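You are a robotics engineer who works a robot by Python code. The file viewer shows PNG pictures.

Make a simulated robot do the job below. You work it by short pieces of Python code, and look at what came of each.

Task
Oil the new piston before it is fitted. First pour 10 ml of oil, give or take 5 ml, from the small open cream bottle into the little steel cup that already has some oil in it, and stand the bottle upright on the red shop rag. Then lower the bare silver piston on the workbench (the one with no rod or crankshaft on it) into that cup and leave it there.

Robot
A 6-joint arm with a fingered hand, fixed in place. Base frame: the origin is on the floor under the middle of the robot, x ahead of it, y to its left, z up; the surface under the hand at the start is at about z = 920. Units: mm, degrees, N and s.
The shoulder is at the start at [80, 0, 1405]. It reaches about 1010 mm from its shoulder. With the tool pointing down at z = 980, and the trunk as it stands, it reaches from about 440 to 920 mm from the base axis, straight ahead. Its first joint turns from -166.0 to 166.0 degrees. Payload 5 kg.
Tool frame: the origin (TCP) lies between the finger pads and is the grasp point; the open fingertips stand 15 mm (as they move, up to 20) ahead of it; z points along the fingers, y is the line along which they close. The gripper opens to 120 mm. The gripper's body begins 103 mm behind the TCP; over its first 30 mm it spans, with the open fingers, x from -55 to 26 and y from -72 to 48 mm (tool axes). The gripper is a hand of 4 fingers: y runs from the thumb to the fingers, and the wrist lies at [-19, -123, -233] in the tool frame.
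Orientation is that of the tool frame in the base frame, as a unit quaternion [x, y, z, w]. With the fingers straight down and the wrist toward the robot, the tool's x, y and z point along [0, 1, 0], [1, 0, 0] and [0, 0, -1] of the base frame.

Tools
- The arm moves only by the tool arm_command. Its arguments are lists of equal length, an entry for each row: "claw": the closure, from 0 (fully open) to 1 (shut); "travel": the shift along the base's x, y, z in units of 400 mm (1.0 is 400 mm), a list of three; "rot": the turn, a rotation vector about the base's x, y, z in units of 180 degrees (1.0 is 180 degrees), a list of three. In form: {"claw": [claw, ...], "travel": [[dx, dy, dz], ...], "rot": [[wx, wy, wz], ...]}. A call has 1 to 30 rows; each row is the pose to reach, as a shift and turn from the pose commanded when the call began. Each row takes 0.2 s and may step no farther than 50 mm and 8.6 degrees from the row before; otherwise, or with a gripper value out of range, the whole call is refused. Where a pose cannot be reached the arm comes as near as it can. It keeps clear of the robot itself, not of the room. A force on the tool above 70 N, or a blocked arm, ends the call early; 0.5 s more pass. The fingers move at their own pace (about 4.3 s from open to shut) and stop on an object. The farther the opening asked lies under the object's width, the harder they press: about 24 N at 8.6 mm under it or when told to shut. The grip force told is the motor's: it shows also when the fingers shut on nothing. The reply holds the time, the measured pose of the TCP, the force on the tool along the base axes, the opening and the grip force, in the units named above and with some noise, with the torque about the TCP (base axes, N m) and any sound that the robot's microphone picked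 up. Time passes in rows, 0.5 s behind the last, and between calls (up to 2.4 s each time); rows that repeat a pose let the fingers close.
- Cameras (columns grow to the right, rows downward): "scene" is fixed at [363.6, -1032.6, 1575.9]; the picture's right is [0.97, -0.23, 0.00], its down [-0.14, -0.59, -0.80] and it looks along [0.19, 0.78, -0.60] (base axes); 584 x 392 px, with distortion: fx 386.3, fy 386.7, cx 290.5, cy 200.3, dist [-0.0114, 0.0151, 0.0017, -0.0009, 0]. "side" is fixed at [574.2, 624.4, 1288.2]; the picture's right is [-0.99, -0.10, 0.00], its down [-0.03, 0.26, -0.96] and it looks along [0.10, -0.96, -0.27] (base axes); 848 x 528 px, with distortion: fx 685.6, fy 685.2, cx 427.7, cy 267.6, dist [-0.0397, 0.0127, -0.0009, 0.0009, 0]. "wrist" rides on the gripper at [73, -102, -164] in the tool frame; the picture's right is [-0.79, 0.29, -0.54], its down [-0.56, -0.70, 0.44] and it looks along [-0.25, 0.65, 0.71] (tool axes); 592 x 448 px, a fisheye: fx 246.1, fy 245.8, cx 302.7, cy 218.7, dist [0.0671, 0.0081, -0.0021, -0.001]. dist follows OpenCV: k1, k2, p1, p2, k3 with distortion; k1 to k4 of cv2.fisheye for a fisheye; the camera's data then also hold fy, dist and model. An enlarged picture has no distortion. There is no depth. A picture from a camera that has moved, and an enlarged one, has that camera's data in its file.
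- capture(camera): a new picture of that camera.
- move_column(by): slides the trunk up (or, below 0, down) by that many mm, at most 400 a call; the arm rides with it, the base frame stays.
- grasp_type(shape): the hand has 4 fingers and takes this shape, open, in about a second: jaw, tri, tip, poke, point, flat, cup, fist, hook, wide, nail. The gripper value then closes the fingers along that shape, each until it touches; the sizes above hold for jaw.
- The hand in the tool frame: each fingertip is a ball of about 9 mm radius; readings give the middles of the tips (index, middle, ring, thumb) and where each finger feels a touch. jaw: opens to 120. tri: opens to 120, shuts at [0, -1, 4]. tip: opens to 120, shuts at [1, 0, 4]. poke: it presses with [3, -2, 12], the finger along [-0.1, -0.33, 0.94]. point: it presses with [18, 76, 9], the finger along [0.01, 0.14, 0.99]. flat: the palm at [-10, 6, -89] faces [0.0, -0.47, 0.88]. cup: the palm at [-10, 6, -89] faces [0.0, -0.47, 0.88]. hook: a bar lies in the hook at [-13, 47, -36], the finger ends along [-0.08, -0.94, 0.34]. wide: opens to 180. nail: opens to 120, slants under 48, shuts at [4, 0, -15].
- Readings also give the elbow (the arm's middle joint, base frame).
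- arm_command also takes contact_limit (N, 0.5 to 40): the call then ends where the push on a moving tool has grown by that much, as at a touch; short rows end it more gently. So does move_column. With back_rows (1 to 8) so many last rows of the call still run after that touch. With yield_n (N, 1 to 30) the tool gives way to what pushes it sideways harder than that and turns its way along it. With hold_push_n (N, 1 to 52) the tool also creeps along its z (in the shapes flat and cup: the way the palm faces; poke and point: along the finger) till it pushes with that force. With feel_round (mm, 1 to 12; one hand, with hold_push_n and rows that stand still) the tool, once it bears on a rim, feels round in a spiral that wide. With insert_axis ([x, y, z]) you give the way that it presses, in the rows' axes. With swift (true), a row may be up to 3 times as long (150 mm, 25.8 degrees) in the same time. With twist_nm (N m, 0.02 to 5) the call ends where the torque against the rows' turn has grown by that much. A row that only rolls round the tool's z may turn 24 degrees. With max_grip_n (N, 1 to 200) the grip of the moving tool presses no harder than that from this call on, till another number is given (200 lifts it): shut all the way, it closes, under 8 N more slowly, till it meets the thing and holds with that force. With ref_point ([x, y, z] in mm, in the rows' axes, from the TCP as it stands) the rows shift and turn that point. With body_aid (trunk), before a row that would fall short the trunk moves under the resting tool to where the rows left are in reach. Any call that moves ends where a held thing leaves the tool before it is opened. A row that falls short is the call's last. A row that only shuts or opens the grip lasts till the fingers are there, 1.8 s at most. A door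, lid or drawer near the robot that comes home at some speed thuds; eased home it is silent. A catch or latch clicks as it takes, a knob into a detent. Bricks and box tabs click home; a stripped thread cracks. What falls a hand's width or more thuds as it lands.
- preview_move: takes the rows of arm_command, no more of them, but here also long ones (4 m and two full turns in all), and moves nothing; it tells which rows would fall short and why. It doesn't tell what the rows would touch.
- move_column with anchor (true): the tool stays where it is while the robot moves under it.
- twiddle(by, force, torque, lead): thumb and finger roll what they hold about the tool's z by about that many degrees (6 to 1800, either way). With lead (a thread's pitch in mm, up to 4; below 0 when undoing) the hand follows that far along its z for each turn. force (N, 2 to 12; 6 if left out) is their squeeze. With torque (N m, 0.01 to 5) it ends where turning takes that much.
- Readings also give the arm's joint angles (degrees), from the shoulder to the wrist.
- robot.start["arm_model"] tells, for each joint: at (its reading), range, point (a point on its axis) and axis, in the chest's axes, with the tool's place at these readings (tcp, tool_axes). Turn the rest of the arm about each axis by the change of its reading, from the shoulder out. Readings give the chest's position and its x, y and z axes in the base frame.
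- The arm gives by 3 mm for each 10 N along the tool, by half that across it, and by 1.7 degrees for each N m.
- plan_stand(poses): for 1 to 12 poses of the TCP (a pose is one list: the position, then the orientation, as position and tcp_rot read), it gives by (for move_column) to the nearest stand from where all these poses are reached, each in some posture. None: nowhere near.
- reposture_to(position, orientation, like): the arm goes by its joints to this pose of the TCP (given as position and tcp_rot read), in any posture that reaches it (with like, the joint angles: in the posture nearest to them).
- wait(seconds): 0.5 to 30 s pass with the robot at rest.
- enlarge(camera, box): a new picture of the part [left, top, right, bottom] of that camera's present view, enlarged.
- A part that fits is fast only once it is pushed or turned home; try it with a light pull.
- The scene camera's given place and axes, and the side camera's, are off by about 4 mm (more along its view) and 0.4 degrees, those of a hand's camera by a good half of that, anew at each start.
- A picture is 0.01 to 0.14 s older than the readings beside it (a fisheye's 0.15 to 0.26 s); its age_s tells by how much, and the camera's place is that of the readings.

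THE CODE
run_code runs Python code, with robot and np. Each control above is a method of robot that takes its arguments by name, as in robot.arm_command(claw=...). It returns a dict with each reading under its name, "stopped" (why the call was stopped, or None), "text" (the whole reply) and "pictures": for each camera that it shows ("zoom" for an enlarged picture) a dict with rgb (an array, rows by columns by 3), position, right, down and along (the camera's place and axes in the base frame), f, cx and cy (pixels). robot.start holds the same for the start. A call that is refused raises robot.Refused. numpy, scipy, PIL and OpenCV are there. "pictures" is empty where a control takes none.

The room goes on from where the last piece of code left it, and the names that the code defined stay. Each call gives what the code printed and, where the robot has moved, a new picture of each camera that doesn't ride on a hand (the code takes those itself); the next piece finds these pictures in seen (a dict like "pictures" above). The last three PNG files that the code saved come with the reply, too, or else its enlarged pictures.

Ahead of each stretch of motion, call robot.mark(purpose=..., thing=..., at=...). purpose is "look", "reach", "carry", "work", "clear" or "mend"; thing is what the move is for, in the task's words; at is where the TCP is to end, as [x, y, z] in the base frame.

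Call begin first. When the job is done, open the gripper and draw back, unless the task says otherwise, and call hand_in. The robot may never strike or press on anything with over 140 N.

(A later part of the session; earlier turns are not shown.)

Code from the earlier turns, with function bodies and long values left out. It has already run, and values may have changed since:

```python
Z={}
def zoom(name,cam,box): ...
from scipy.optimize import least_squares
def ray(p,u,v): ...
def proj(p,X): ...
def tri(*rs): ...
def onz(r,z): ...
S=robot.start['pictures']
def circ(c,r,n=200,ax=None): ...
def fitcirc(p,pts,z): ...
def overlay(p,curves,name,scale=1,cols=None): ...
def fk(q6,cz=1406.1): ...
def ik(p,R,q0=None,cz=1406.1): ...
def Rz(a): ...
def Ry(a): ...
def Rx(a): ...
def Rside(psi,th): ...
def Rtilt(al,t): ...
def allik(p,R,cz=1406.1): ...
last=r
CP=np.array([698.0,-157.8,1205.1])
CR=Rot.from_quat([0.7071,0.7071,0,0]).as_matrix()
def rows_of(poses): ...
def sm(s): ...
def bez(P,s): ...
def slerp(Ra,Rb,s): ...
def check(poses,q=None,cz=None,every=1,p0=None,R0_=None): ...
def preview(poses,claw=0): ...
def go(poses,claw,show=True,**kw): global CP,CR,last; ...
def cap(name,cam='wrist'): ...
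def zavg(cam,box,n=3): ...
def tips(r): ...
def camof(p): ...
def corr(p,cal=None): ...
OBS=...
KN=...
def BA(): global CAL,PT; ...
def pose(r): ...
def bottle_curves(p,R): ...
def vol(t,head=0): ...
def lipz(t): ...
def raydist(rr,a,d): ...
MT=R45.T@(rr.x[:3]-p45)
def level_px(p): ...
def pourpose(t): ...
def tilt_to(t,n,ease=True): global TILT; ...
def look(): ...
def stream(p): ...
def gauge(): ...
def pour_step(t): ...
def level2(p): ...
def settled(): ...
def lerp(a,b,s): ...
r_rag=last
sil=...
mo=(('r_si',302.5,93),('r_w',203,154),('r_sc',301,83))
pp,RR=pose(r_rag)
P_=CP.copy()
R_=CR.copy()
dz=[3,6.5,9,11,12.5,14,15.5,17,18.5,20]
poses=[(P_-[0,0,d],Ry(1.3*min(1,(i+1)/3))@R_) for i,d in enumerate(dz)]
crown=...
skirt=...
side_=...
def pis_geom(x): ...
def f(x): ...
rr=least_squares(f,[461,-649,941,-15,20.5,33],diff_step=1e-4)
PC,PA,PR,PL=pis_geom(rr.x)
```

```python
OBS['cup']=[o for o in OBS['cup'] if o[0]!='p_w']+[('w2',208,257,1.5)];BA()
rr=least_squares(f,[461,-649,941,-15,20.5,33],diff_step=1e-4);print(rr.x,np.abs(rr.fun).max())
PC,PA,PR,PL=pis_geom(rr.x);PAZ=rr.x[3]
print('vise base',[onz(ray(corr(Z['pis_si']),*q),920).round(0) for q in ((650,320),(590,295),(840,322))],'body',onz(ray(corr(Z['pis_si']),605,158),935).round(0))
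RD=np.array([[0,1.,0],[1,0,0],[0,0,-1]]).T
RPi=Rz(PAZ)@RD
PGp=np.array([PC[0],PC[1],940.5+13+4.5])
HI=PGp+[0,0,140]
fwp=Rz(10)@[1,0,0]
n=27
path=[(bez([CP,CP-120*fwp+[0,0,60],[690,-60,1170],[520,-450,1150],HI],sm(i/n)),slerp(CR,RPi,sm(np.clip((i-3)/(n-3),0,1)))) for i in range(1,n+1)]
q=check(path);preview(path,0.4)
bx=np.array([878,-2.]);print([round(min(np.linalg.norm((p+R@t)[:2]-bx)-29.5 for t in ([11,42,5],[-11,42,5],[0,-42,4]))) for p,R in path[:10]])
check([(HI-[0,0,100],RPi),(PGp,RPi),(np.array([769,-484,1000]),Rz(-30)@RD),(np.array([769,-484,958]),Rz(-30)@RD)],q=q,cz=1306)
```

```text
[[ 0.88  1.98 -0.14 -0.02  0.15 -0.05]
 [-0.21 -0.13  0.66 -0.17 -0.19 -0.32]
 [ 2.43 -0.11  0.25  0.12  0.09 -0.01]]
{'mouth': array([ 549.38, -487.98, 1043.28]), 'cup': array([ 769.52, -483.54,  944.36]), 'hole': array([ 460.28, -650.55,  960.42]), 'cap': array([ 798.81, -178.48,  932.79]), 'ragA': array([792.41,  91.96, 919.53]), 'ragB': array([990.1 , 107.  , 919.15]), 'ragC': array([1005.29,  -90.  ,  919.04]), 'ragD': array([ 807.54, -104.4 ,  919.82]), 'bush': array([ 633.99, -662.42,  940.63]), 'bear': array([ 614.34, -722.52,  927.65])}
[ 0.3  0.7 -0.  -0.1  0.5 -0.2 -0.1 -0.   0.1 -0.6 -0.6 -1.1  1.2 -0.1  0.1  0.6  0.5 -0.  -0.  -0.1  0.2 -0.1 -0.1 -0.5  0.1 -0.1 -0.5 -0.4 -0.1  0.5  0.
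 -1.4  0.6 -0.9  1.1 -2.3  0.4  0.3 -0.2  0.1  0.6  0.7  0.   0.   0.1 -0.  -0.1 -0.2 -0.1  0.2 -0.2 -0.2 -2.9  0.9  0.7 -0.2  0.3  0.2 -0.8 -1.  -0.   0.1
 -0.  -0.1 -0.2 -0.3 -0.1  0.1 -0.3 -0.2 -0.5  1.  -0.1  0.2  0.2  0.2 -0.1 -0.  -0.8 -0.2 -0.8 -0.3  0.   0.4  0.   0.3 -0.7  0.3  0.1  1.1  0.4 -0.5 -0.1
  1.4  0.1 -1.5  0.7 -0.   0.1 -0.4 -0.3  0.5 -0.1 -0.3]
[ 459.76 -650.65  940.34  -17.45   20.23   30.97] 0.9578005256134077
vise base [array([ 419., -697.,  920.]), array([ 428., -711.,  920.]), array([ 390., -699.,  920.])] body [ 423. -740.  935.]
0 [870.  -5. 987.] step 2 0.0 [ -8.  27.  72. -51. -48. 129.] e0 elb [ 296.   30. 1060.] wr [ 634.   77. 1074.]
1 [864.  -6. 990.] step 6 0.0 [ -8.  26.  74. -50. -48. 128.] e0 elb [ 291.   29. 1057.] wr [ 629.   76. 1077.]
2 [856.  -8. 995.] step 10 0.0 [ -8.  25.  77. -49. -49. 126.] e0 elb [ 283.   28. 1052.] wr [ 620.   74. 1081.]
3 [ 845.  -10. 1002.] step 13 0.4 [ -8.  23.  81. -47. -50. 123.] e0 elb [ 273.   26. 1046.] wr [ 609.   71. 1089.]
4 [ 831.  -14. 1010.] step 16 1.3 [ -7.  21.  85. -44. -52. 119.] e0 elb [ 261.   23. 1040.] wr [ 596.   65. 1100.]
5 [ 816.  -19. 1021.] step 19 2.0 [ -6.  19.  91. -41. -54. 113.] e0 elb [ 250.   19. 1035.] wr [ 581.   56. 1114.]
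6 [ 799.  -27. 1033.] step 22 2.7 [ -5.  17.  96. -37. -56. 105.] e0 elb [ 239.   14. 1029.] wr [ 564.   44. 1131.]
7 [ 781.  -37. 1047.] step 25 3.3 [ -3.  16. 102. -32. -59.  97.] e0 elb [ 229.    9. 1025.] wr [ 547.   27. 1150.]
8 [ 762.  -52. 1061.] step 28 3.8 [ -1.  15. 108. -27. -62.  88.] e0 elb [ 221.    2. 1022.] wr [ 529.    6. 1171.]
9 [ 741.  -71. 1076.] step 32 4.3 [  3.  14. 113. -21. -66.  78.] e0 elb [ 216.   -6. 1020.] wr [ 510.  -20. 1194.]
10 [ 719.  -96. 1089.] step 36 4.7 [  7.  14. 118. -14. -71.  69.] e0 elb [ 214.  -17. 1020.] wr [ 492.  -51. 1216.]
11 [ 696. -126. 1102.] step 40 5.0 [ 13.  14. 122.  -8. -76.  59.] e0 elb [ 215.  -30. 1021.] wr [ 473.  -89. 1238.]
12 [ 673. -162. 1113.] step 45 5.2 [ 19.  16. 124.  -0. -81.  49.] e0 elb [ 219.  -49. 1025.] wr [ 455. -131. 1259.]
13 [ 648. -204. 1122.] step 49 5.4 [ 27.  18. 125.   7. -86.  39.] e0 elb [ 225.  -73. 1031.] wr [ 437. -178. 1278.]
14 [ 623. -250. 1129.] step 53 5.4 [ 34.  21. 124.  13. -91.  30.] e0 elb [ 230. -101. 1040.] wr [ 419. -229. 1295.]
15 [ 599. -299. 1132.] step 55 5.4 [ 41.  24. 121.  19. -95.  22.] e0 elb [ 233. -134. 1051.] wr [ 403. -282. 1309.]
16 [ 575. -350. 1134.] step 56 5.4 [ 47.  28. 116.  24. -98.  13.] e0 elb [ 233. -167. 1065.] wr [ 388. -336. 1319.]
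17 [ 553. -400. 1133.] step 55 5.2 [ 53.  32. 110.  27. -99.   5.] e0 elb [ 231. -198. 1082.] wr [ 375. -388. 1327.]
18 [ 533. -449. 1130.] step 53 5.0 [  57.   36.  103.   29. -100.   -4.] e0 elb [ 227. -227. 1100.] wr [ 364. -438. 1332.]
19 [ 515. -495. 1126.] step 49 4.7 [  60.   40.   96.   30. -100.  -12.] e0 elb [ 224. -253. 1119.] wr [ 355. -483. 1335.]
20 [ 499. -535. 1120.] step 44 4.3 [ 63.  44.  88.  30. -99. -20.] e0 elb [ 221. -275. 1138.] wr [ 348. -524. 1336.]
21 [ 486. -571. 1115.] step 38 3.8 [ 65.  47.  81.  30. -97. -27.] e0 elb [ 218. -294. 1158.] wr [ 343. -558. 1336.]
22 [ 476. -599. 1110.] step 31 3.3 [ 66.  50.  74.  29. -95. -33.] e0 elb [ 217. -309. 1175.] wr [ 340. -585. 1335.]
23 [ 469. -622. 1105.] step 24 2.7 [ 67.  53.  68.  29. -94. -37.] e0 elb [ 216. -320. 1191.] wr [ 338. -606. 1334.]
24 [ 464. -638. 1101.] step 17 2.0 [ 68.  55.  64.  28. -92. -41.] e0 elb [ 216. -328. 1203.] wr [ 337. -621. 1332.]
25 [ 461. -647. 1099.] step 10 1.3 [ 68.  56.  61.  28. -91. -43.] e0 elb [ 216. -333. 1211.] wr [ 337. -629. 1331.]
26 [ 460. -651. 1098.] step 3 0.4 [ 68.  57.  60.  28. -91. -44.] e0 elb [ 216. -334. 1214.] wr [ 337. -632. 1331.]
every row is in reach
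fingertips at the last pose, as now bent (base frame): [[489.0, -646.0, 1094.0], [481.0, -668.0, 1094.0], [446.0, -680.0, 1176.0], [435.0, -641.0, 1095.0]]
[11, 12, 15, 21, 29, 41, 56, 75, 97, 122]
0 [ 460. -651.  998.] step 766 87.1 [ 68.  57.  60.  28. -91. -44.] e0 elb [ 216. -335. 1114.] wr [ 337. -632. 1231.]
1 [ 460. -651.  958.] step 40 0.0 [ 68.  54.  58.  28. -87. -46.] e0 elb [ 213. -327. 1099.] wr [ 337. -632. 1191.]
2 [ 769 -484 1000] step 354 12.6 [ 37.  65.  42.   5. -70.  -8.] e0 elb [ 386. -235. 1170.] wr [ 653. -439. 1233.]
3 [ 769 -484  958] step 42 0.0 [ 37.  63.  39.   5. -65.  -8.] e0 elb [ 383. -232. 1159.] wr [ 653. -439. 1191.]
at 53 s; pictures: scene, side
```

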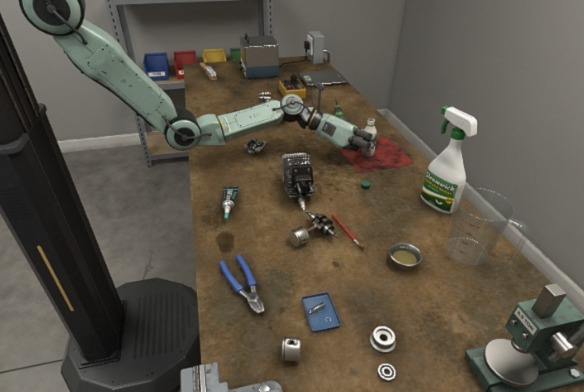

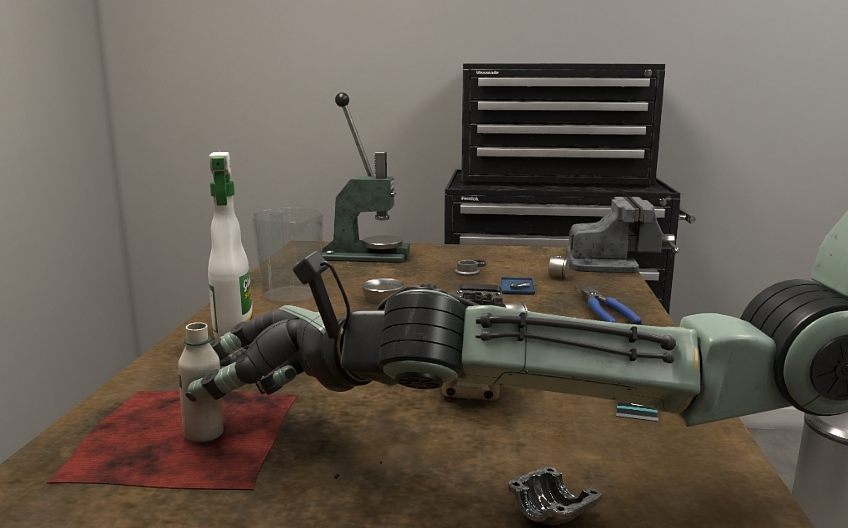

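```python
CP=np.r_[P_[:2],986.3];CR=Ry(1.3)@R_
robot.mark(purpose='clear',thing='bottle on the red shop rag',at=CP.round(0).tolist())
go([(CP,CR)],0.40)
def trap(s,a=0.3):
    v=1/(1-a)
    return v*s*s/(2*a) if s<a else (1-v*(1-s)**2/(2*a) if s>1-a else v*(s-a/2))
def arcpath(ctrl,n,a=0.3):
    ss=np.linspace(0,1,400);pts=np.array([bez(ctrl,s) for s in ss]);L=np.r_[0,np.cumsum(np.linalg.norm(np.diff(pts,axis=0),axis=1))]
    return [bez(ctrl,np.interp(trap(i/n,a)*L[-1],L,ss)) for i in range(1,n+1)]
n=27
assert last['opening']>62
ps=arcpath([CP,CP-120*fwp+[0,0,60],[690,-60,1170],[520,-450,1150],HI],n)
path=[(p,slerp(CR,RPi,sm(np.clip((i+1-3)/(n-3),0,1)))) for i,p in enumerate(ps)]
robot.mark(purpose='reach',thing='bare silver piston',at=PGp.round(0).tolist())
go(path,[0.4]*12+list(np.linspace(0.4,0.53,n-12)))
if last['stopped'] is None:
    last=robot.move_column(by=-100);print(last['text']);CP=CP-[0,0,100]
r_pp=last
zoom('q_sc','scene',[241,295,341,372]);zoom('q_si','side',[510,225,610,288]);zoom('q_w','wrist',[230,190,400,360])
```

```text
time: 54.7
position: [872.0, -4.7, 985.8]
tcp_rot: [0.846, 0.072, 0.526, -0.051]
contact_force: [-0.1, 0.2, -0.2]
mean force: [-0.12, -0.03, 0.28]
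ft_torque: [0.02, 0.0, 0.01]
opening: 70.7
grasp_force: 0.1
shape: tri
fingertips: [[9.8, 44.7, 3.8], [-11.1, 44.6, 3.5], [-32.4, -7.3, -66.0], [-0.3, -45.8, 2.7]]
joint angles: [-8.0, 27.1, 0.0, 71.4, -50.8, -47.4, 129.3]
elbow: [296.0, 31.7, 1061.7]
joints allow a turn about the tool's z of: [90.0, -50.0]
trunk travel left (down, up): [-685.0, 155.0]
chest position: [0.1, 0.1, 1406.1]
chest axes: [[1.0, 0.0, -0.0001], [0.0, 1.0, 0.0], [0.0001, 0.0, 1.0]]
err [-1.57  0.86 -0.5 ] [-0.22  0.04  0.14] None
time: 60.6
position: [460.0, -649.8, 1099.1]
tcp_rot: [0.807, 0.591, 0.001, 0.0]
contact_force: [-0.6, -0.3, 0.4]
ft_torque: [0.02, -0.02, 0.0]
opening: 56.0
grasp_force: 0.0
shape: tri
fingertips: [[10.7, 36.8, 4.7], [-11.7, 36.9, 5.6], [-32.4, -7.3, -66.0], [-0.4, -38.1, 5.3]]
joint angles: [67.9, 56.2, 0.0, 60.9, 27.6, -91.2, -43.1]
elbow: [214.7, -334.8, 1211.4]
joints allow a turn about the tool's z of: [130.0, -30.0]
trunk travel left (down, up): [-685.0, 155.0]
chest position: [0.0, -0.2, 1406.1]
chest axes: [[1.0, 0.0, 0.0], [0.0, 1.0, 0.0002], [0.0, -0.0002, 1.0]]
err [0.24 0.85 1.1 ] [ 0.07 -0.09 -0.12] None
time: 62.4
position: [458.9, -650.2, 998.8]
tcp_rot: [0.808, 0.589, 0.0, 0.001]
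contact_force: [-0.6, -0.1, 0.1]
ft_torque: [0.02, 0.03, 0.01]
opening: 55.8
grasp_force: 0.0
shape: tri
fingertips: [[10.7, 36.8, 4.7], [-11.7, 36.9, 5.6], [-33.1, -7.8, -65.4], [-0.4, -38.1, 5.3]]
joint angles: [67.9, 56.3, 0.0, 60.8, 27.6, -91.1, -43.1]
elbow: [218.2, -335.9, 1107.8]
trunk travel left (down, up): [-585.0, 255.0]
chest position: [-0.8, -0.6, 1305.5]
chest axes: [[1.0, 0.0, 0.0], [0.0, 1.0, 0.0001], [0.0, -0.0001, 1.0]]
q_sc (391, 584, 3) 1966.6 289.2 -481.3
q_si (527, 848, 3) 5716.1 -681.0 355.7
q_w (592, 592, 3) 752.1 249.8 93.3
at 62 s; pictures: scene, side, q_sc.png, q_si.png, q_w.png
```

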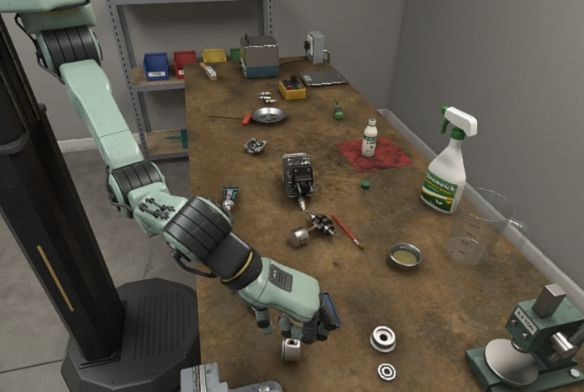

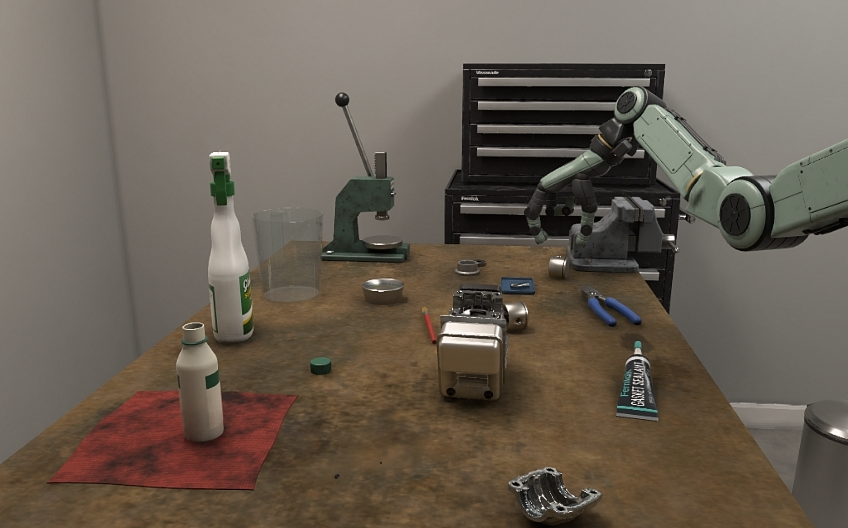

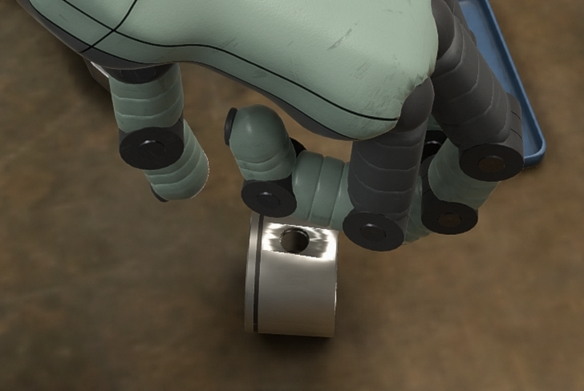

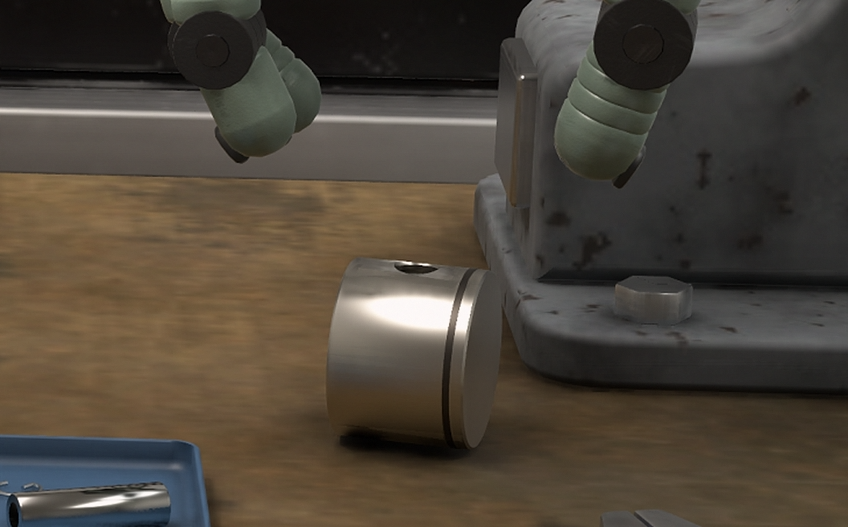

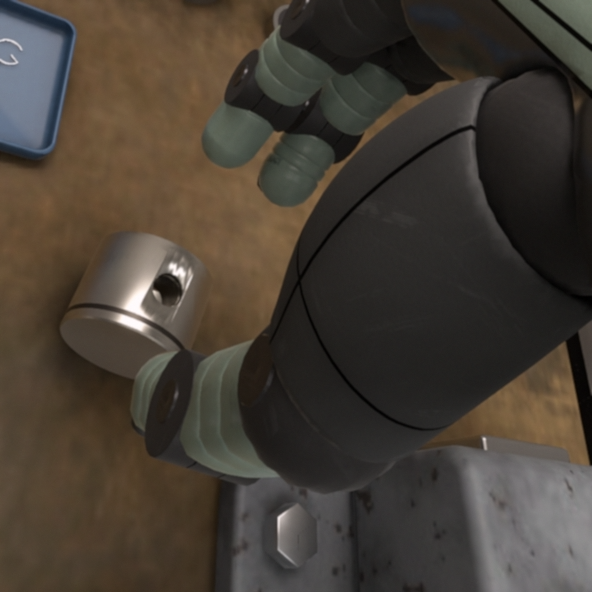

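```python
settled()
tq=tips(r_pp)
KN+=[(tq[0],'q_si',257,117,3),(tq[3],'q_si',600,136,3),(tq[0],'q_w',231,139,2),(tq[1],'q_w',288,177,2),(tq[3],'q_sc',181,172,4)]
OBS['hole'].append(('q_w',168,290,1.5));BA()
crown+=[('q_w',60,330),('q_w',85,358),('q_w',120,375),('q_w',100,318),('q_w',140,332)]
skirt+=[('q_w',125,232),('q_w',170,241),('q_w',203,263)]
rr=least_squares(f,[461,-649,941,-15,20.5,33],diff_step=1e-4);print(rr.x,rr.fun)
PC,PA,PR,PL=pis_geom(rr.x)
for n,o in (('q_sc','a'),('q_si','b'),('q_w','c')):
    p=corr(Z[n]);overlay(p,[circ(PC-PA*PL/2,PR,50,PA),circ(PC+PA*PL/2,PR,50,PA)]+[circ(t,9,30,t-p['position']) for t in tq],o+'.png')
```

```text
[201, 196, 193, 200] [179, 174, 170, 177]
[191.57 169.04] 10.578685411682878
[193.35 170.8 ] 10.582639464245966
[195.95 173.02] 10.763111273885423
[[ 0.85  2.21 -0.78 -0.01  0.14 -0.06]
 [-0.07 -0.04  0.82 -0.18 -0.2  -0.29]
 [ 2.64  0.86  0.47  0.19  0.08  0.01]]
{'mouth': array([ 549.38, -487.81, 1042.88]), 'cup': array([ 769.56, -483.65,  944.11]), 'hole': array([ 460.27, -650.85,  960.1 ]), 'cap': array([ 798.79, -178.56,  932.66]), 'ragA': array([792.38,  92.  , 919.48]), 'ragB': array([990.08, 106.98, 919.17]), 'ragC': array([1005.31,  -90.06,  919.  ]), 'ragD': array([ 807.54, -104.41,  919.71]), 'bush': array([ 634.08, -662.49,  940.21]), 'bear': array([ 614.52, -722.59,  927.15])}
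[ 0.3  0.7 -0.2 -0.   0.5 -0.2 -0.  -0.   0.2 -0.6 -0.7 -1.   1.3  0.4  0.2  0.9  0.4  0.1 -0.1 -0.2  0.1  0.1 -0.3 -0.4  0.1 -0.5 -0.7 -0.4 -0.2  0.5  0.1
 -1.4  0.6 -1.1  0.9 -2.7  0.6  0.3 -0.2 -0.2  0.6  0.2 -0.6  0.5  0.1  0.1  0.2 -0.1 -0.1 -0.4 -0.   0.2 -0.2 -0.2 -2.9  0.8  0.7 -0.3  0.3  0.2 -0.8 -1.1
 -0.   0.1 -0.  -0.1 -0.2 -0.4 -0.1  0.1 -0.3 -0.2 -0.5  0.9 -0.1  0.1  0.1  0.3  0.   0.1 -0.7 -0.3 -1.  -0.1  0.2  0.5  0.   0.3 -0.7  0.2  0.1  0.7  0.4
 -0.9 -0.3  0.5  0.2 -1.8  0.7 -0.3 -0.1 -0.9 -0.4 -0.3 -0.1 -0.6  0.4 -0.5 -0.   1.5  0.8  0.7  0.5  2.  -0.4  1.1]
[ 459.81 -650.89  940.05  -17.44   20.26   30.73] [ 0.36  0.02  0.11  0.81  0.13  0.56  0.43  0.79  0.58  0.22  0.56  0.48  0.52  0.53  0.43  0.39  0.47  0.34  0.41  0.39  0.12  0.06  0.09  0.53  0.31  0.58
  0.15  0.04  0.13  0.28  0.33  0.71  0.41 -0.07 -0.2   0.06  0.16  1.06 -0.01]
at 62 s; pictures: a.png, b.png, c.png
```

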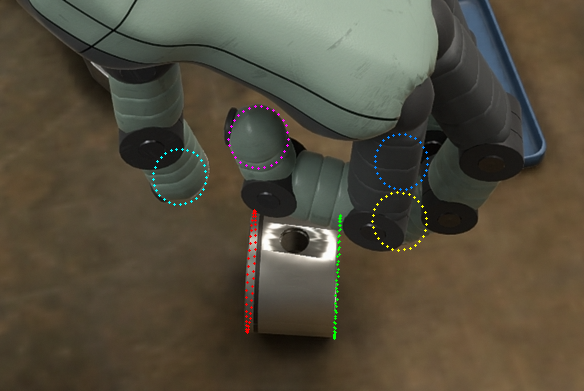

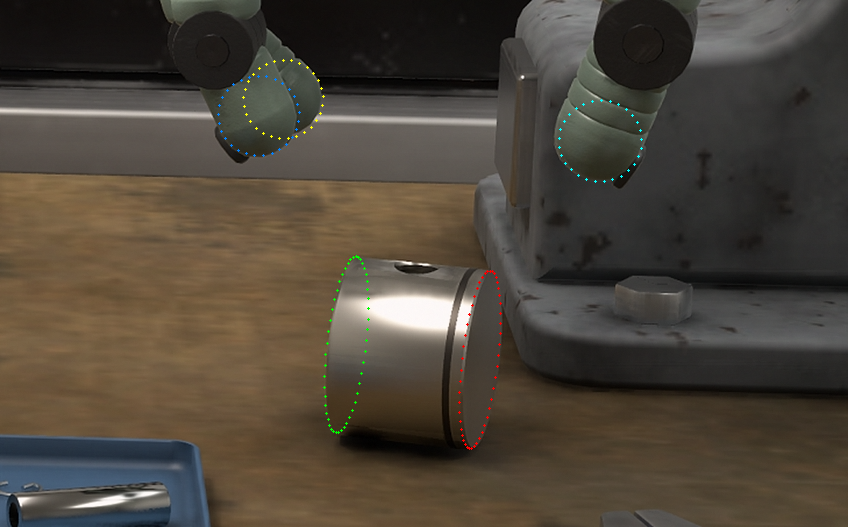

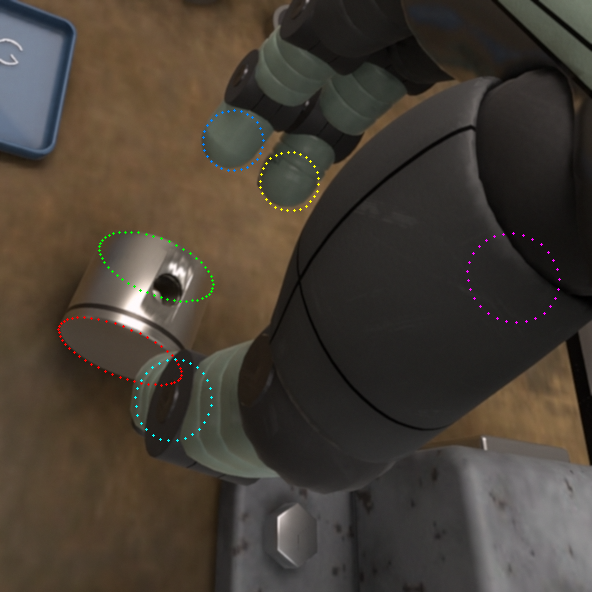

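```python
PGp=np.array([461.1,-651.3,957.3]);P_=CP.copy();n=6
poses=[(lerp(P_,PGp,sm(i/n)),RPi) for i in range(1,n+1)]+[(PGp,RPi)]*4
cl=list(np.linspace(0.53,0.6,n))+[0.66,0.72,0.85,0.85]
go(poses,cl,max_grip_n=9);r_pg=last
zoom('s_sc','scene',[241,295,341,372]);zoom('s_si','side',[510,225,610,288]);zoom('s_w','wrist',[230,190,400,360])
```

```text
time: 66.5
position: [458.5, -650.4, 957.0]
tcp_rot: [0.808, 0.59, 0.001, 0.0]
contact_force: [0.1, 0.1, -0.1]
mean force: [0.08, -0.02, 0.14]
ft_torque: [-0.01, 0.0, 0.0]
opening: 26.4
grasp_force: 8.6
shape: tri
fingertips: [[10.4, 20.3, 3.3], [-12.1, 19.1, 4.4], [-33.2, -7.4, -73.8], [0.6, -20.1, 1.8]]
touch: [[17.2, 18.6, -1.4], [-17.0, 20.9, 0.9], -, [0.2, -11.9, -0.3]]
joint angles: [67.9, 54.0, 0.0, 58.3, 27.7, -86.9, -45.3]
elbow: [210.4, -325.4, 1096.8]
joints allow a turn about the tool's z of: [130.0, -20.0]
trunk travel left (down, up): [-585.0, 255.0]
chest position: [-0.7, -0.8, 1305.5]
chest axes: [[1.0, 0.0, -0.0001], [0.0, 1.0, 0.0003], [0.0001, -0.0003, 1.0]]
err [-2.6  0.9 -0.3] [ 0.07 -0.09 -0.28] None
s_sc (391, 584, 3) 1966.6 289.2 -481.3
s_si (527, 848, 3) 5716.1 -681.0 355.7
s_w (592, 592, 3) 752.1 249.8 93.3
at 66 s; pictures: scene, side, s_sc.png, s_si.png, s_w.png
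```

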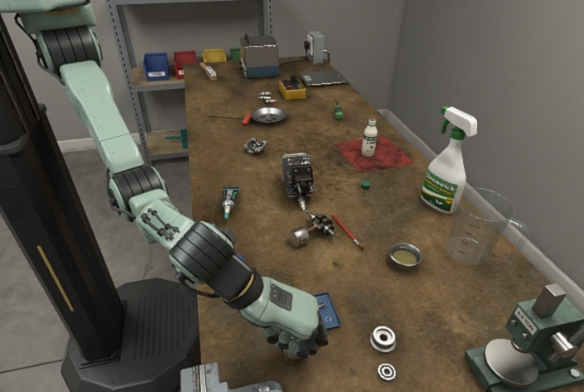

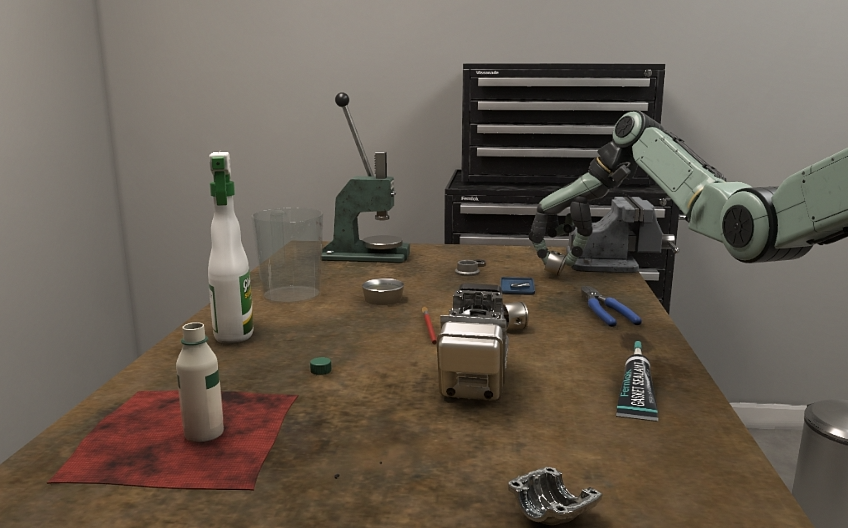

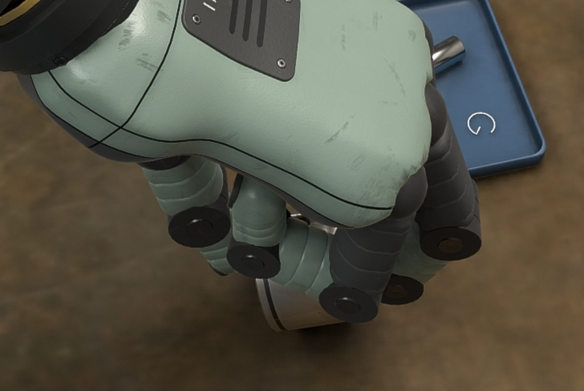

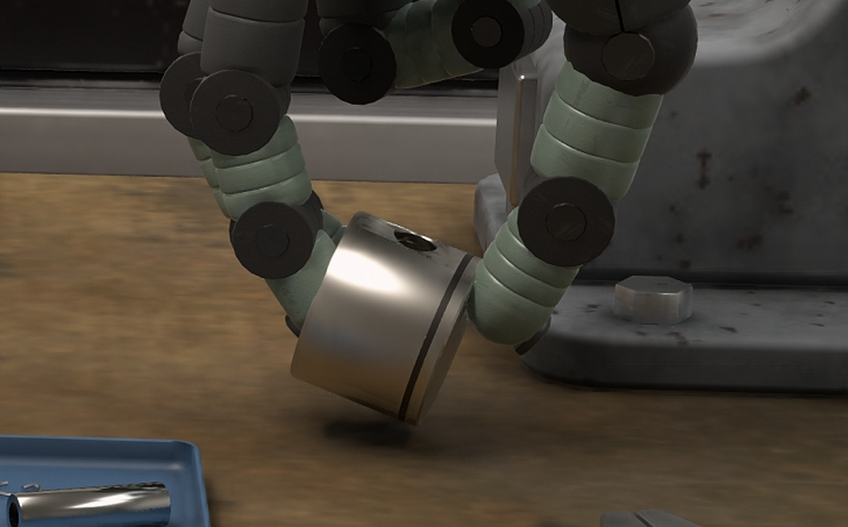

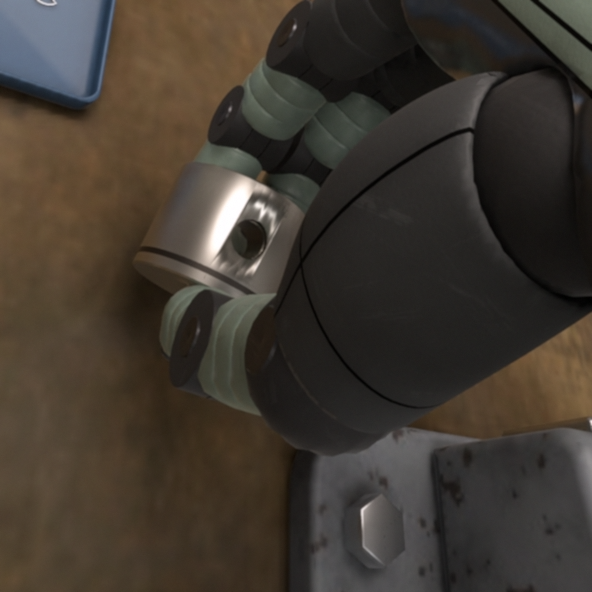

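```python
zoom('s_si2','side',[530,240,586,276])
def fitpis(crown,skirt,side_,x0):
    def geo(x): return x[:3],Rz(x[3])@Ry(-x[4])@np.array([1.,0,0])
    def f(x):
        c,a=geo(x);res=[]
        for lst,s in ((crown,-1),(skirt,1)):
            C=circ(c+s*a*30.8/2,20.3,2000,a)
            for n,u,v in lst:
                o,d=ray(corr(Z[n]),u,v);res.append(np.linalg.norm(np.cross(C-o,d),axis=1).min())
        for n,u,v in side_: res.append(raydist(ray(corr(Z[n]),u,v),c,a)-20.3)
        return res
    rr=least_squares(f,x0,diff_step=1e-4);print(rr.x,rr.fun);return geo(rr.x)
c1,a1=fitpis([('s_si',415,425),('s_si',445,385),('s_si',479,258),('s_w',134,262),('s_w',160,287),('s_w',190,270),('s_sc',257,283),('s_sc',275,330)],
 [('s_si',357,212),('s_si',291,370),('s_si',318,290),('s_w',190,163),('s_w',245,175),('s_w',290,199)],
 [('s_si',310,385),('s_si',390,417),('s_si',450,246),('s_w',162,208),('s_sc',320,325)],[464,-652,949,-17,18])
pp,RR=pose(r_pg);CT=RR.T@(c1-pp);AT2=RR.T@a1;print(CT,AT2)
def piscurves(c,a): return [circ(c-a*15.4,20.3,50,a),circ(c+a*15.4,20.3,50,a)]
print(min(c[:,2].min() for c in piscurves(c1,a1)))
print('tips along axis, radial',[(round((t-c1)@a1,1),round(np.linalg.norm(np.cross(t-c1,a1)),1)) for t in tips(r_pg)])
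for n,o in (('s_si','b'),('s_w','c')):
    p=corr(Z[n]);overlay(p,piscurves(c1,a1)+[circ(t,9,30,t-p['position']) for t in tips(r_pg)],o+'.png')
```

```text
s_si2 (527, 848, 3) 10013.2 -1481.0 403.3
[ 465.86 -652.99  947.09  -16.3    15.18] [ 0.52  0.34  0.6   0.07  0.6   1.02  0.17  0.03  0.22  0.36  1.11  0.09  0.6   0.18  0.01  0.37  0.16  0.04 -0.08]
[-0.24  7.79  9.92] [ 0.02  0.97 -0.26]
923.4739825208567
tips along axis, radial [(np.float64(14.1), np.float64(10.8)), (np.float64(12.1), np.float64(12.4)), (np.float64(6.4), np.float64(91.0)), (np.float64(-24.8), np.float64(15.2))]
at 66 s; pictures: s_si2.png, b.png, c.png
```

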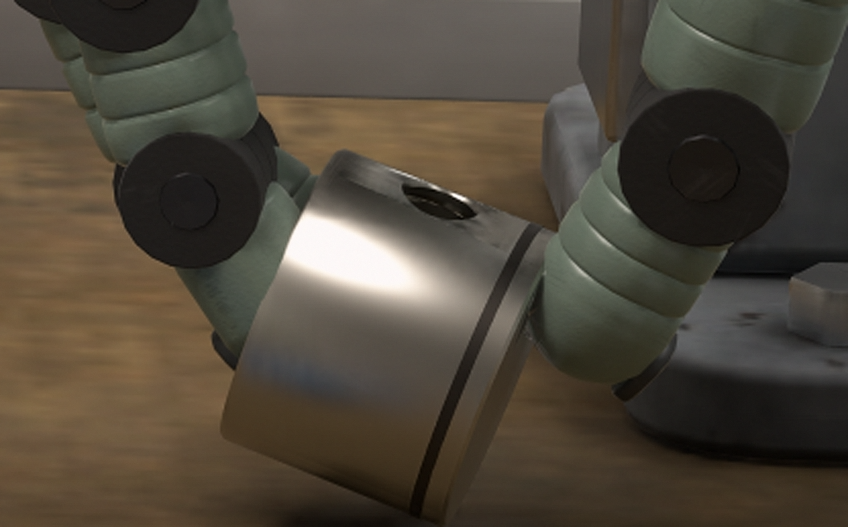

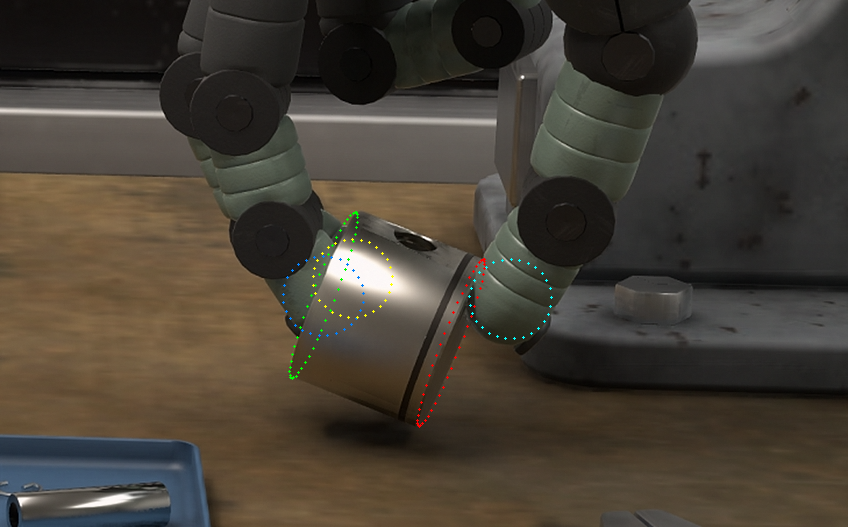

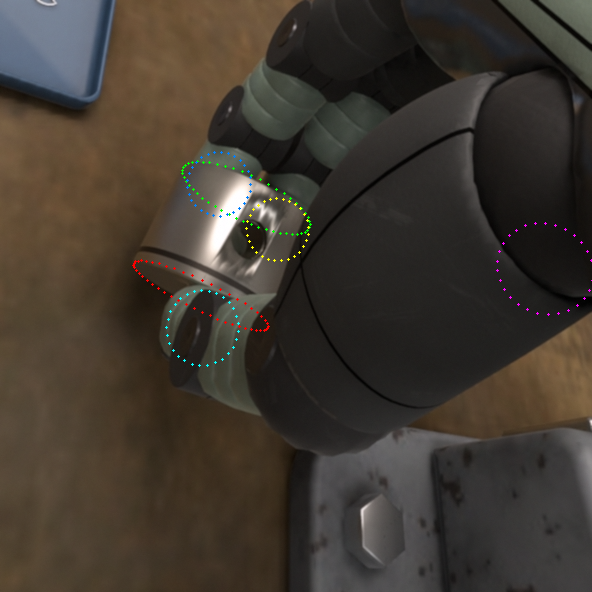

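```python
CUPC=np.array([769.5,-483.6]);AZ=-30;ya=Rz(AZ)@[1,0,0]
RC=Rtilt(AZ,5)@Rz(AZ)@RD
print('axis',RC@AT2)
PF=np.r_[CUPC,944.0]-6*ya-RC@CT;print(PF)
pE=PF+[1,-1,36]
n=16
ps=arcpath([CP,CP+[0,0,90],pE+[-20,-12,60],pE],n,0.4)
path=[(p,slerp(CR,RC,sm(np.clip((i+1-2)/(n-2),0,1)))) for i,p in enumerate(ps)]
check(path+[(PF,RC)],every=4);tr,ro=rows_of(path+[(PF,RC)]);pv=robot.preview_move(claw=[0.85]*len(tr),travel=tr,rot=ro)['text'];print(pv)
assert 'every row is in reach' in pv
robot.mark(purpose='carry',thing='bare silver piston into the little steel cup',at=PF.round(0).tolist())
go(path,0.85);r_pc=last
zoom('u_sc','scene',[360,215,450,275]);zoom('u_si','side',[335,243,440,308]);zoom('u_w','wrist',[210,190,380,360])
```

```text
axis [ 0.86 -0.47  0.18]
[ 758.45 -476.94  954.56]
0 [ 461. -651.  960.] step 3 0.0 [ 68.  55.  58.  28. -87. -46.] e0 elb [ 214. -328. 1101.] wr [ 338. -633. 1193.]
4 [ 506. -625. 1009.] step 28 0.8 [ 63.  57.  62.  25. -91. -38.] e0 elb [ 243. -322. 1114.] wr [ 386. -605. 1244.]
8 [ 637. -549. 1031.] step 40 1.4 [ 49.  60.  60.  14. -88. -22.] e0 elb [ 322. -283. 1135.] wr [ 526. -522. 1269.]
12 [ 742. -488. 1009.] step 22 1.1 [ 39.  66.  43.   6. -77. -10.] e0 elb [ 381. -245. 1178.] wr [ 641. -456. 1251.]
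16 [ 758. -477.  955.] step 36 0.0 [ 37.  66.  33.   4. -68.  -8.] e0 elb [ 389. -236. 1178.] wr [ 660. -443. 1197.]
every row is in reach
fingertips at the last pose, as now bent (base frame): [[781.0, -475.0, 949.0], [769.0, -494.0, 950.0], [740.0, -503.0, 1030.0], [741.0, -465.0, 955.0]]
time: 70.0
position: [760.1, -477.1, 990.7]
tcp_rot: [0.866, 0.498, -0.022, -0.04]
contact_force: [0.2, 0.8, 0.0]
ft_torque: [-0.01, -0.03, -0.02]
opening: 22.4
grasp_force: 8.8
shape: tri
fingertips: [[11.1, 17.9, 3.8], [-10.7, 17.9, 4.0], [-33.5, -5.0, -77.5], [0.5, -19.9, 3.6]]
touch: [[16.8, 19.3, -1.8], [-14.7, 18.9, 2.3], -, [0.6, -11.9, -0.3]]
joint angles: [37.3, 68.0, 0.0, 36.2, 4.1, -72.6, -7.3]
elbow: [392.8, -236.2, 1191.0]
joints allow a turn about the tool's z of: [40.0, -10.0]
trunk travel left (down, up): [-585.0, 255.0]
chest position: [-0.6, -0.7, 1305.5]
chest axes: [[1.0, 0.0, -0.0002], [0.0, 1.0, 0.0002], [0.0002, -0.0002, 1.0]]
err [0.65 0.84 0.14] [ 0.2   0.15 -0.2 ] None
u_sc (391, 584, 3) 2495.9 -449.3 -92.6
u_si (527, 848, 3) 5531.2 748.6 199.1
u_w (592, 592, 3) 753.1 324.6 94.0
at 70 s; pictures: scene, side, u_sc.png, u_si.png, u_w.png
```

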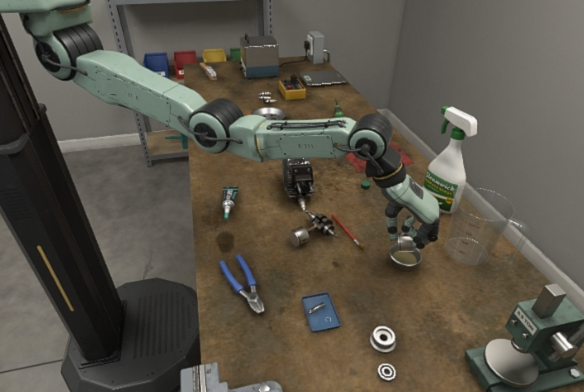

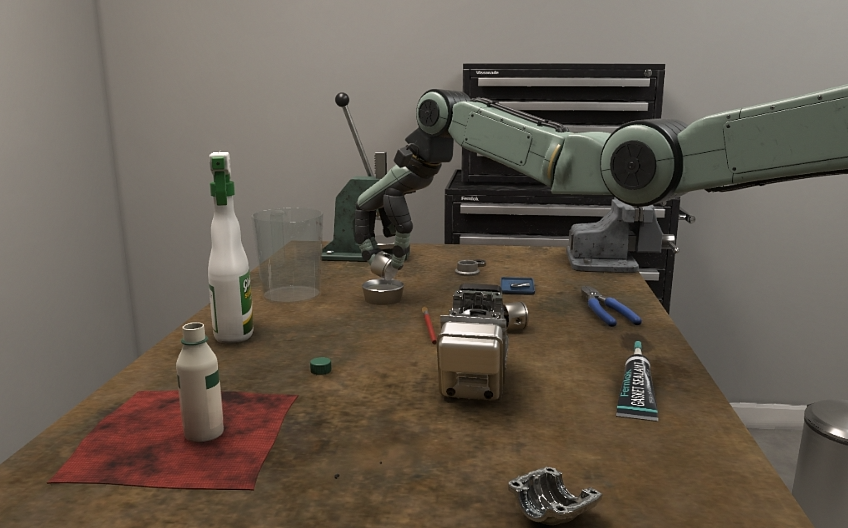

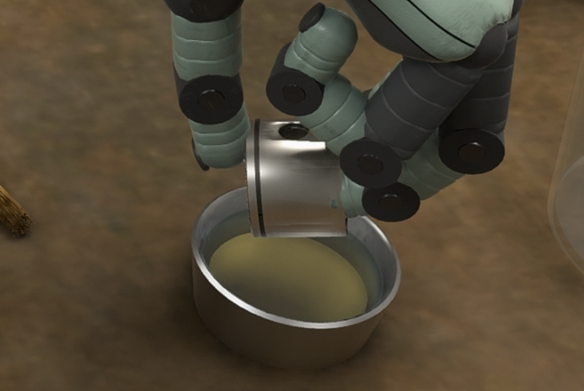

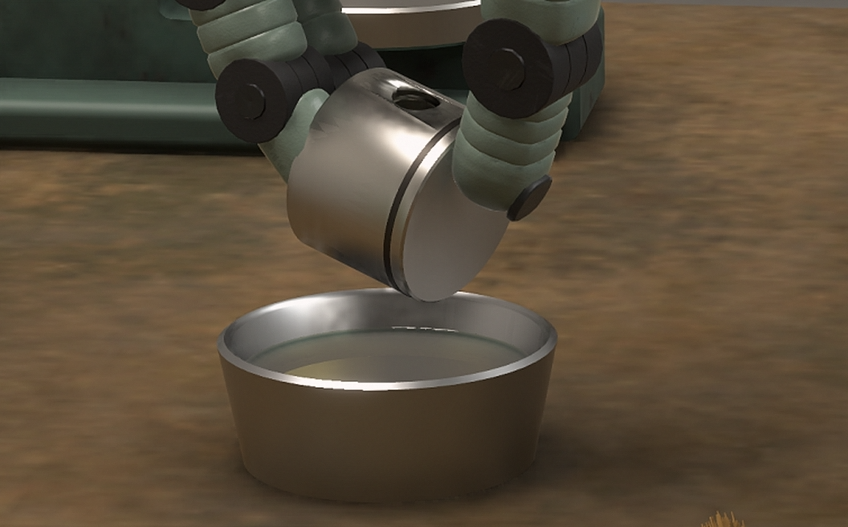

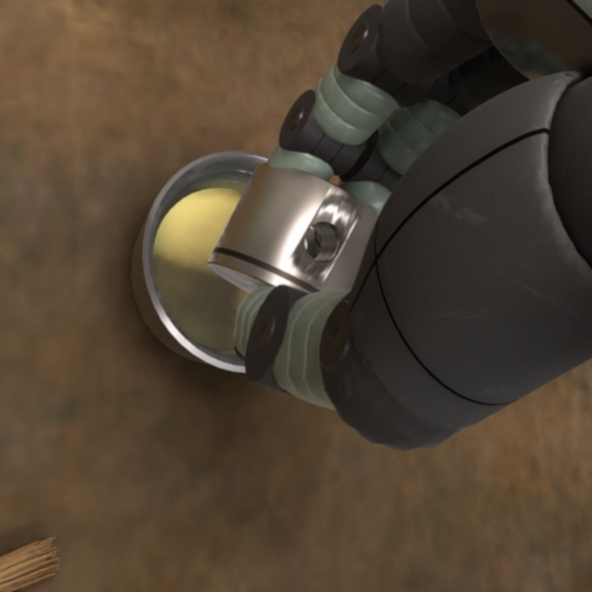

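```python
c2,a2=fitpis([('u_si',430,301),('u_si',475,275),('u_si',503,232),('u_si',403,260),('u_si',420,190),('u_si',450,142),('u_w',208,265),('u_w',235,286),('u_sc',246,190),('u_sc',252,236),('u_sc',250,124)],
 [('u_si',375,68),('u_si',287,205),('u_si',296,236),('u_si',330,95),('u_w',263,164),('u_w',320,179),('u_w',360,200),('u_sc',347,235)],
 [('u_si',310,246),('u_si',380,282),('u_si',440,91),('u_w',236,210),('u_sc',300,237)],[765,-481,980,-30,14])
pp,RR=pose(r_pc);print(RR.T@(c2-pp),RR.T@a2,CT,AT2)
xa=Rz(AZ)@[0,1,0]
rim=[('u_si',218,345),('u_si',557,333),('u_si',380,390),('u_si',270,378),('u_si',510,372),('u_si',300,299),('u_si',490,298),('u_sc',191,245),('u_sc',400,272),('u_sc',322,328),('u_sc',225,299),('u_sc',215,201),('u_w',142,255),('u_w',228,151),('u_w',170,178),('u_w',175,335),('u_w',230,371)]
def fr(x):
    C=circ(x[:3],x[3],3000);return [np.linalg.norm(np.cross(C-o,d),axis=1).min() for o,d in [ray(corr(Z[n]),u,v) for n,u,v in rim]]
rc=least_squares(fr,[769.5,-483.6,944.3,36],diff_step=1e-4);print(rc.x,rc.fun)
CC=rc.x[:3]
def rel(X): return np.array([(X-CC)@ya,(X-CC)@xa,X[2]])
print('centre',rel(c2),'tips',[rel(t) for t in tips(r_pc)])
allc=np.concatenate(piscurves(c2,a2));print('low',rel(allc[allc[:,2].argmin()]),'max radial',np.linalg.norm(allc[:,:2]-CC[:2],axis=1).max())
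print('tips along axis, radial',[(round((t-c2)@a2,1),round(np.linalg.norm(np.cross(t-c2,a2)),1)) for t in tips(r_pc)])
print('nail',rel(tri(ray(corr(Z['u_si']),514,221),ray(corr(Z['u_sc']),207,168))[0]))
for n,o in (('u_sc','a'),('u_si','b'),('u_w','c')):
    p=corr(Z[n]);overlay(p,piscurves(c2,a2)+[circ(CC,rc.x[3],80)]+[circ(t,9,30,t-p['position']) for t in tips(r_pc)],o+'.png')
```

```text
[ 764.59 -480.73  979.28  -27.22   13.99] [ 0.04  0.29  0.51  0.11  0.03  0.59  0.26  0.27  0.21  0.18  0.52  0.28  0.05  0.3   0.03  0.78  0.73  0.4   0.21  0.34  0.59  0.31 -0.9  -0.63]
[-0.9   6.72 10.85] [ 0.05  0.94 -0.33] [-0.24  7.79  9.92] [ 0.02  0.97 -0.26]
[ 769.31 -483.7   944.28   35.78] [0.21 0.11 0.18 0.24 0.03 0.06 0.17 0.12 0.36 0.72 0.18 0.26 0.04 0.29 0.03 0.41 0.37]
centre [ -5.58   0.21 979.28] tips [array([  6.24,  12.16, 985.3 ]), array([  6.14,  -9.64, 985.07]), array([  -9.31,  -32.53, 1068.27]), array([-31.42,   1.69, 988.93])]
low [-15.64   0.4  955.87] max radial 29.62429904188266
tips along axis, radial [(np.float64(13.5), np.float64(11.7)), (np.float64(12.3), np.float64(10.8)), (np.float64(16.4), np.float64(93.5)), (np.float64(-22.7), np.float64(15.8))]
nail [-35.34   1.01 976.26]
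at 70 s; pictures: a.png, b.png, c.png
```

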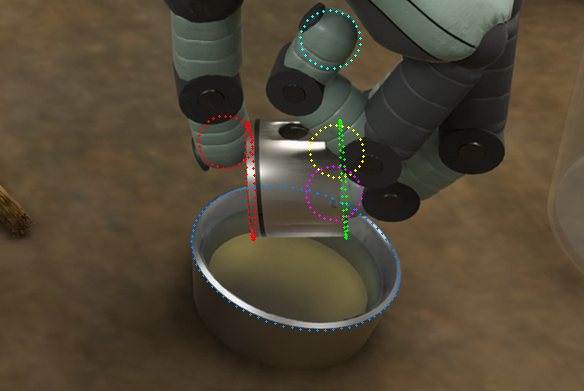

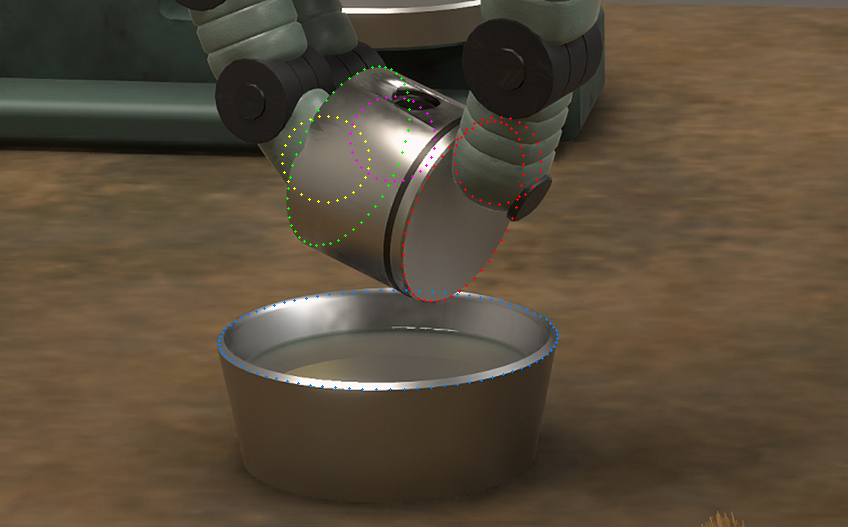

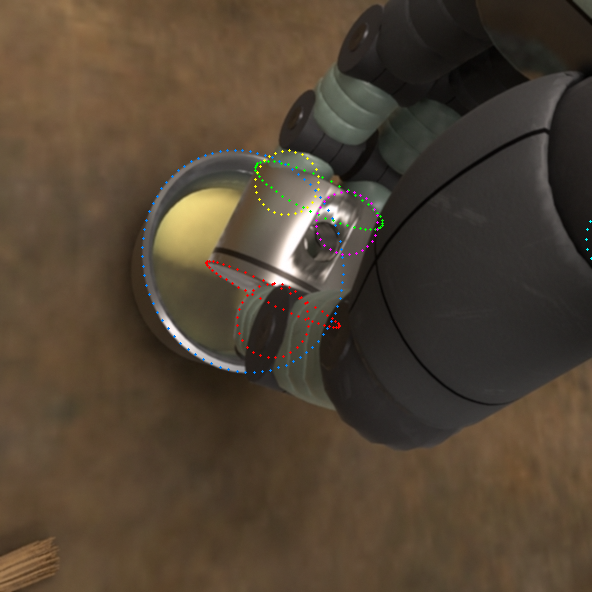

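```python
P_=CP.copy();R_=CR.copy()
dz=[3,7.5,12,16.5,20.5,24,26.8,29,30.8,32,32.8]
poses=[(P_-[0,0,d]-0.5*ya*min(1,(i+1)/5),Rtilt(AZ,2.2*min(1,(i+1)/6))@R_) for i,d in enumerate(dz)]
check(poses[-1:]);tr,ro=rows_of(poses);pv=robot.preview_move(claw=[0.85]*len(tr),travel=tr,rot=ro)['text'];print(pv)
assert 'every row is in reach' in pv
go(poses,0.85,contact_limit=2);r_pl=last
print([rel(t) for t in tips(r_pl)])
zoom('v_sc','scene',[365,225,445,279]);zoom('v_si','side',[343,258,425,309]);zoom('v_w','wrist',[210,190,380,360])
```

```text
0 [ 759. -478.  958.] step 33 2.2 [ 37.  71.  24.   4. -66.  -8.] e0 elb [ 397. -241. 1212.] wr [ 669. -448. 1204.]
every row is in reach
fingertips at the last pose, as now bent (base frame): [[779.0, -475.0, 952.0], [768.0, -494.0, 952.0], [746.0, -507.0, 1036.0], [741.0, -466.0, 958.0]]
time: 72.5
position: [759.9, -475.0, 958.3]
tcp_rot: [0.864, 0.499, -0.031, -0.054]
contact_force: [-0.1, 0.1, 0.3]
ft_torque: [-0.02, 0.02, 0.01]
opening: 22.4
grasp_force: 8.7
shape: tri
fingertips: [[11.1, 17.9, 3.8], [-10.7, 17.9, 4.0], [-33.5, -5.0, -77.5], [0.5, -19.9, 3.6]]
touch: [[16.8, 18.2, -2.1], [-14.5, 18.1, 2.4], -, [1.3, -11.3, 0.1]]
joint angles: [37.1, 70.6, 0.0, 25.7, 3.9, -66.8, -7.6]
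elbow: [394.9, -237.0, 1208.5]
joints allow a turn about the tool's z of: [30.0, 0.0]
trunk travel left (down, up): [-585.0, 255.0]
chest position: [-0.6, -0.6, 1305.5]
chest axes: [[1.0, 0.0, -0.0002], [0.0, 1.0, 0.0002], [0.0002, -0.0002, 1.0]]
err [0.88 2.69 0.54] [-0.01 -0.06  0.02] None
[array([  4.78,  13.94, 952.31]), array([  4.76,  -7.86, 952.1 ]), array([  -7.82,  -30.69, 1035.81]), array([-32.7 ,   3.33, 957.2 ])]
v_sc (391, 584, 3) 2797.8 -539.0 -178.2
v_si (527, 848, 3) 7063.4 874.4 99.1
v_w (592, 592, 3) 753.1 324.6 94.0
at 73 s; pictures: scene, side, v_sc.png, v_si.png, v_w.png
```

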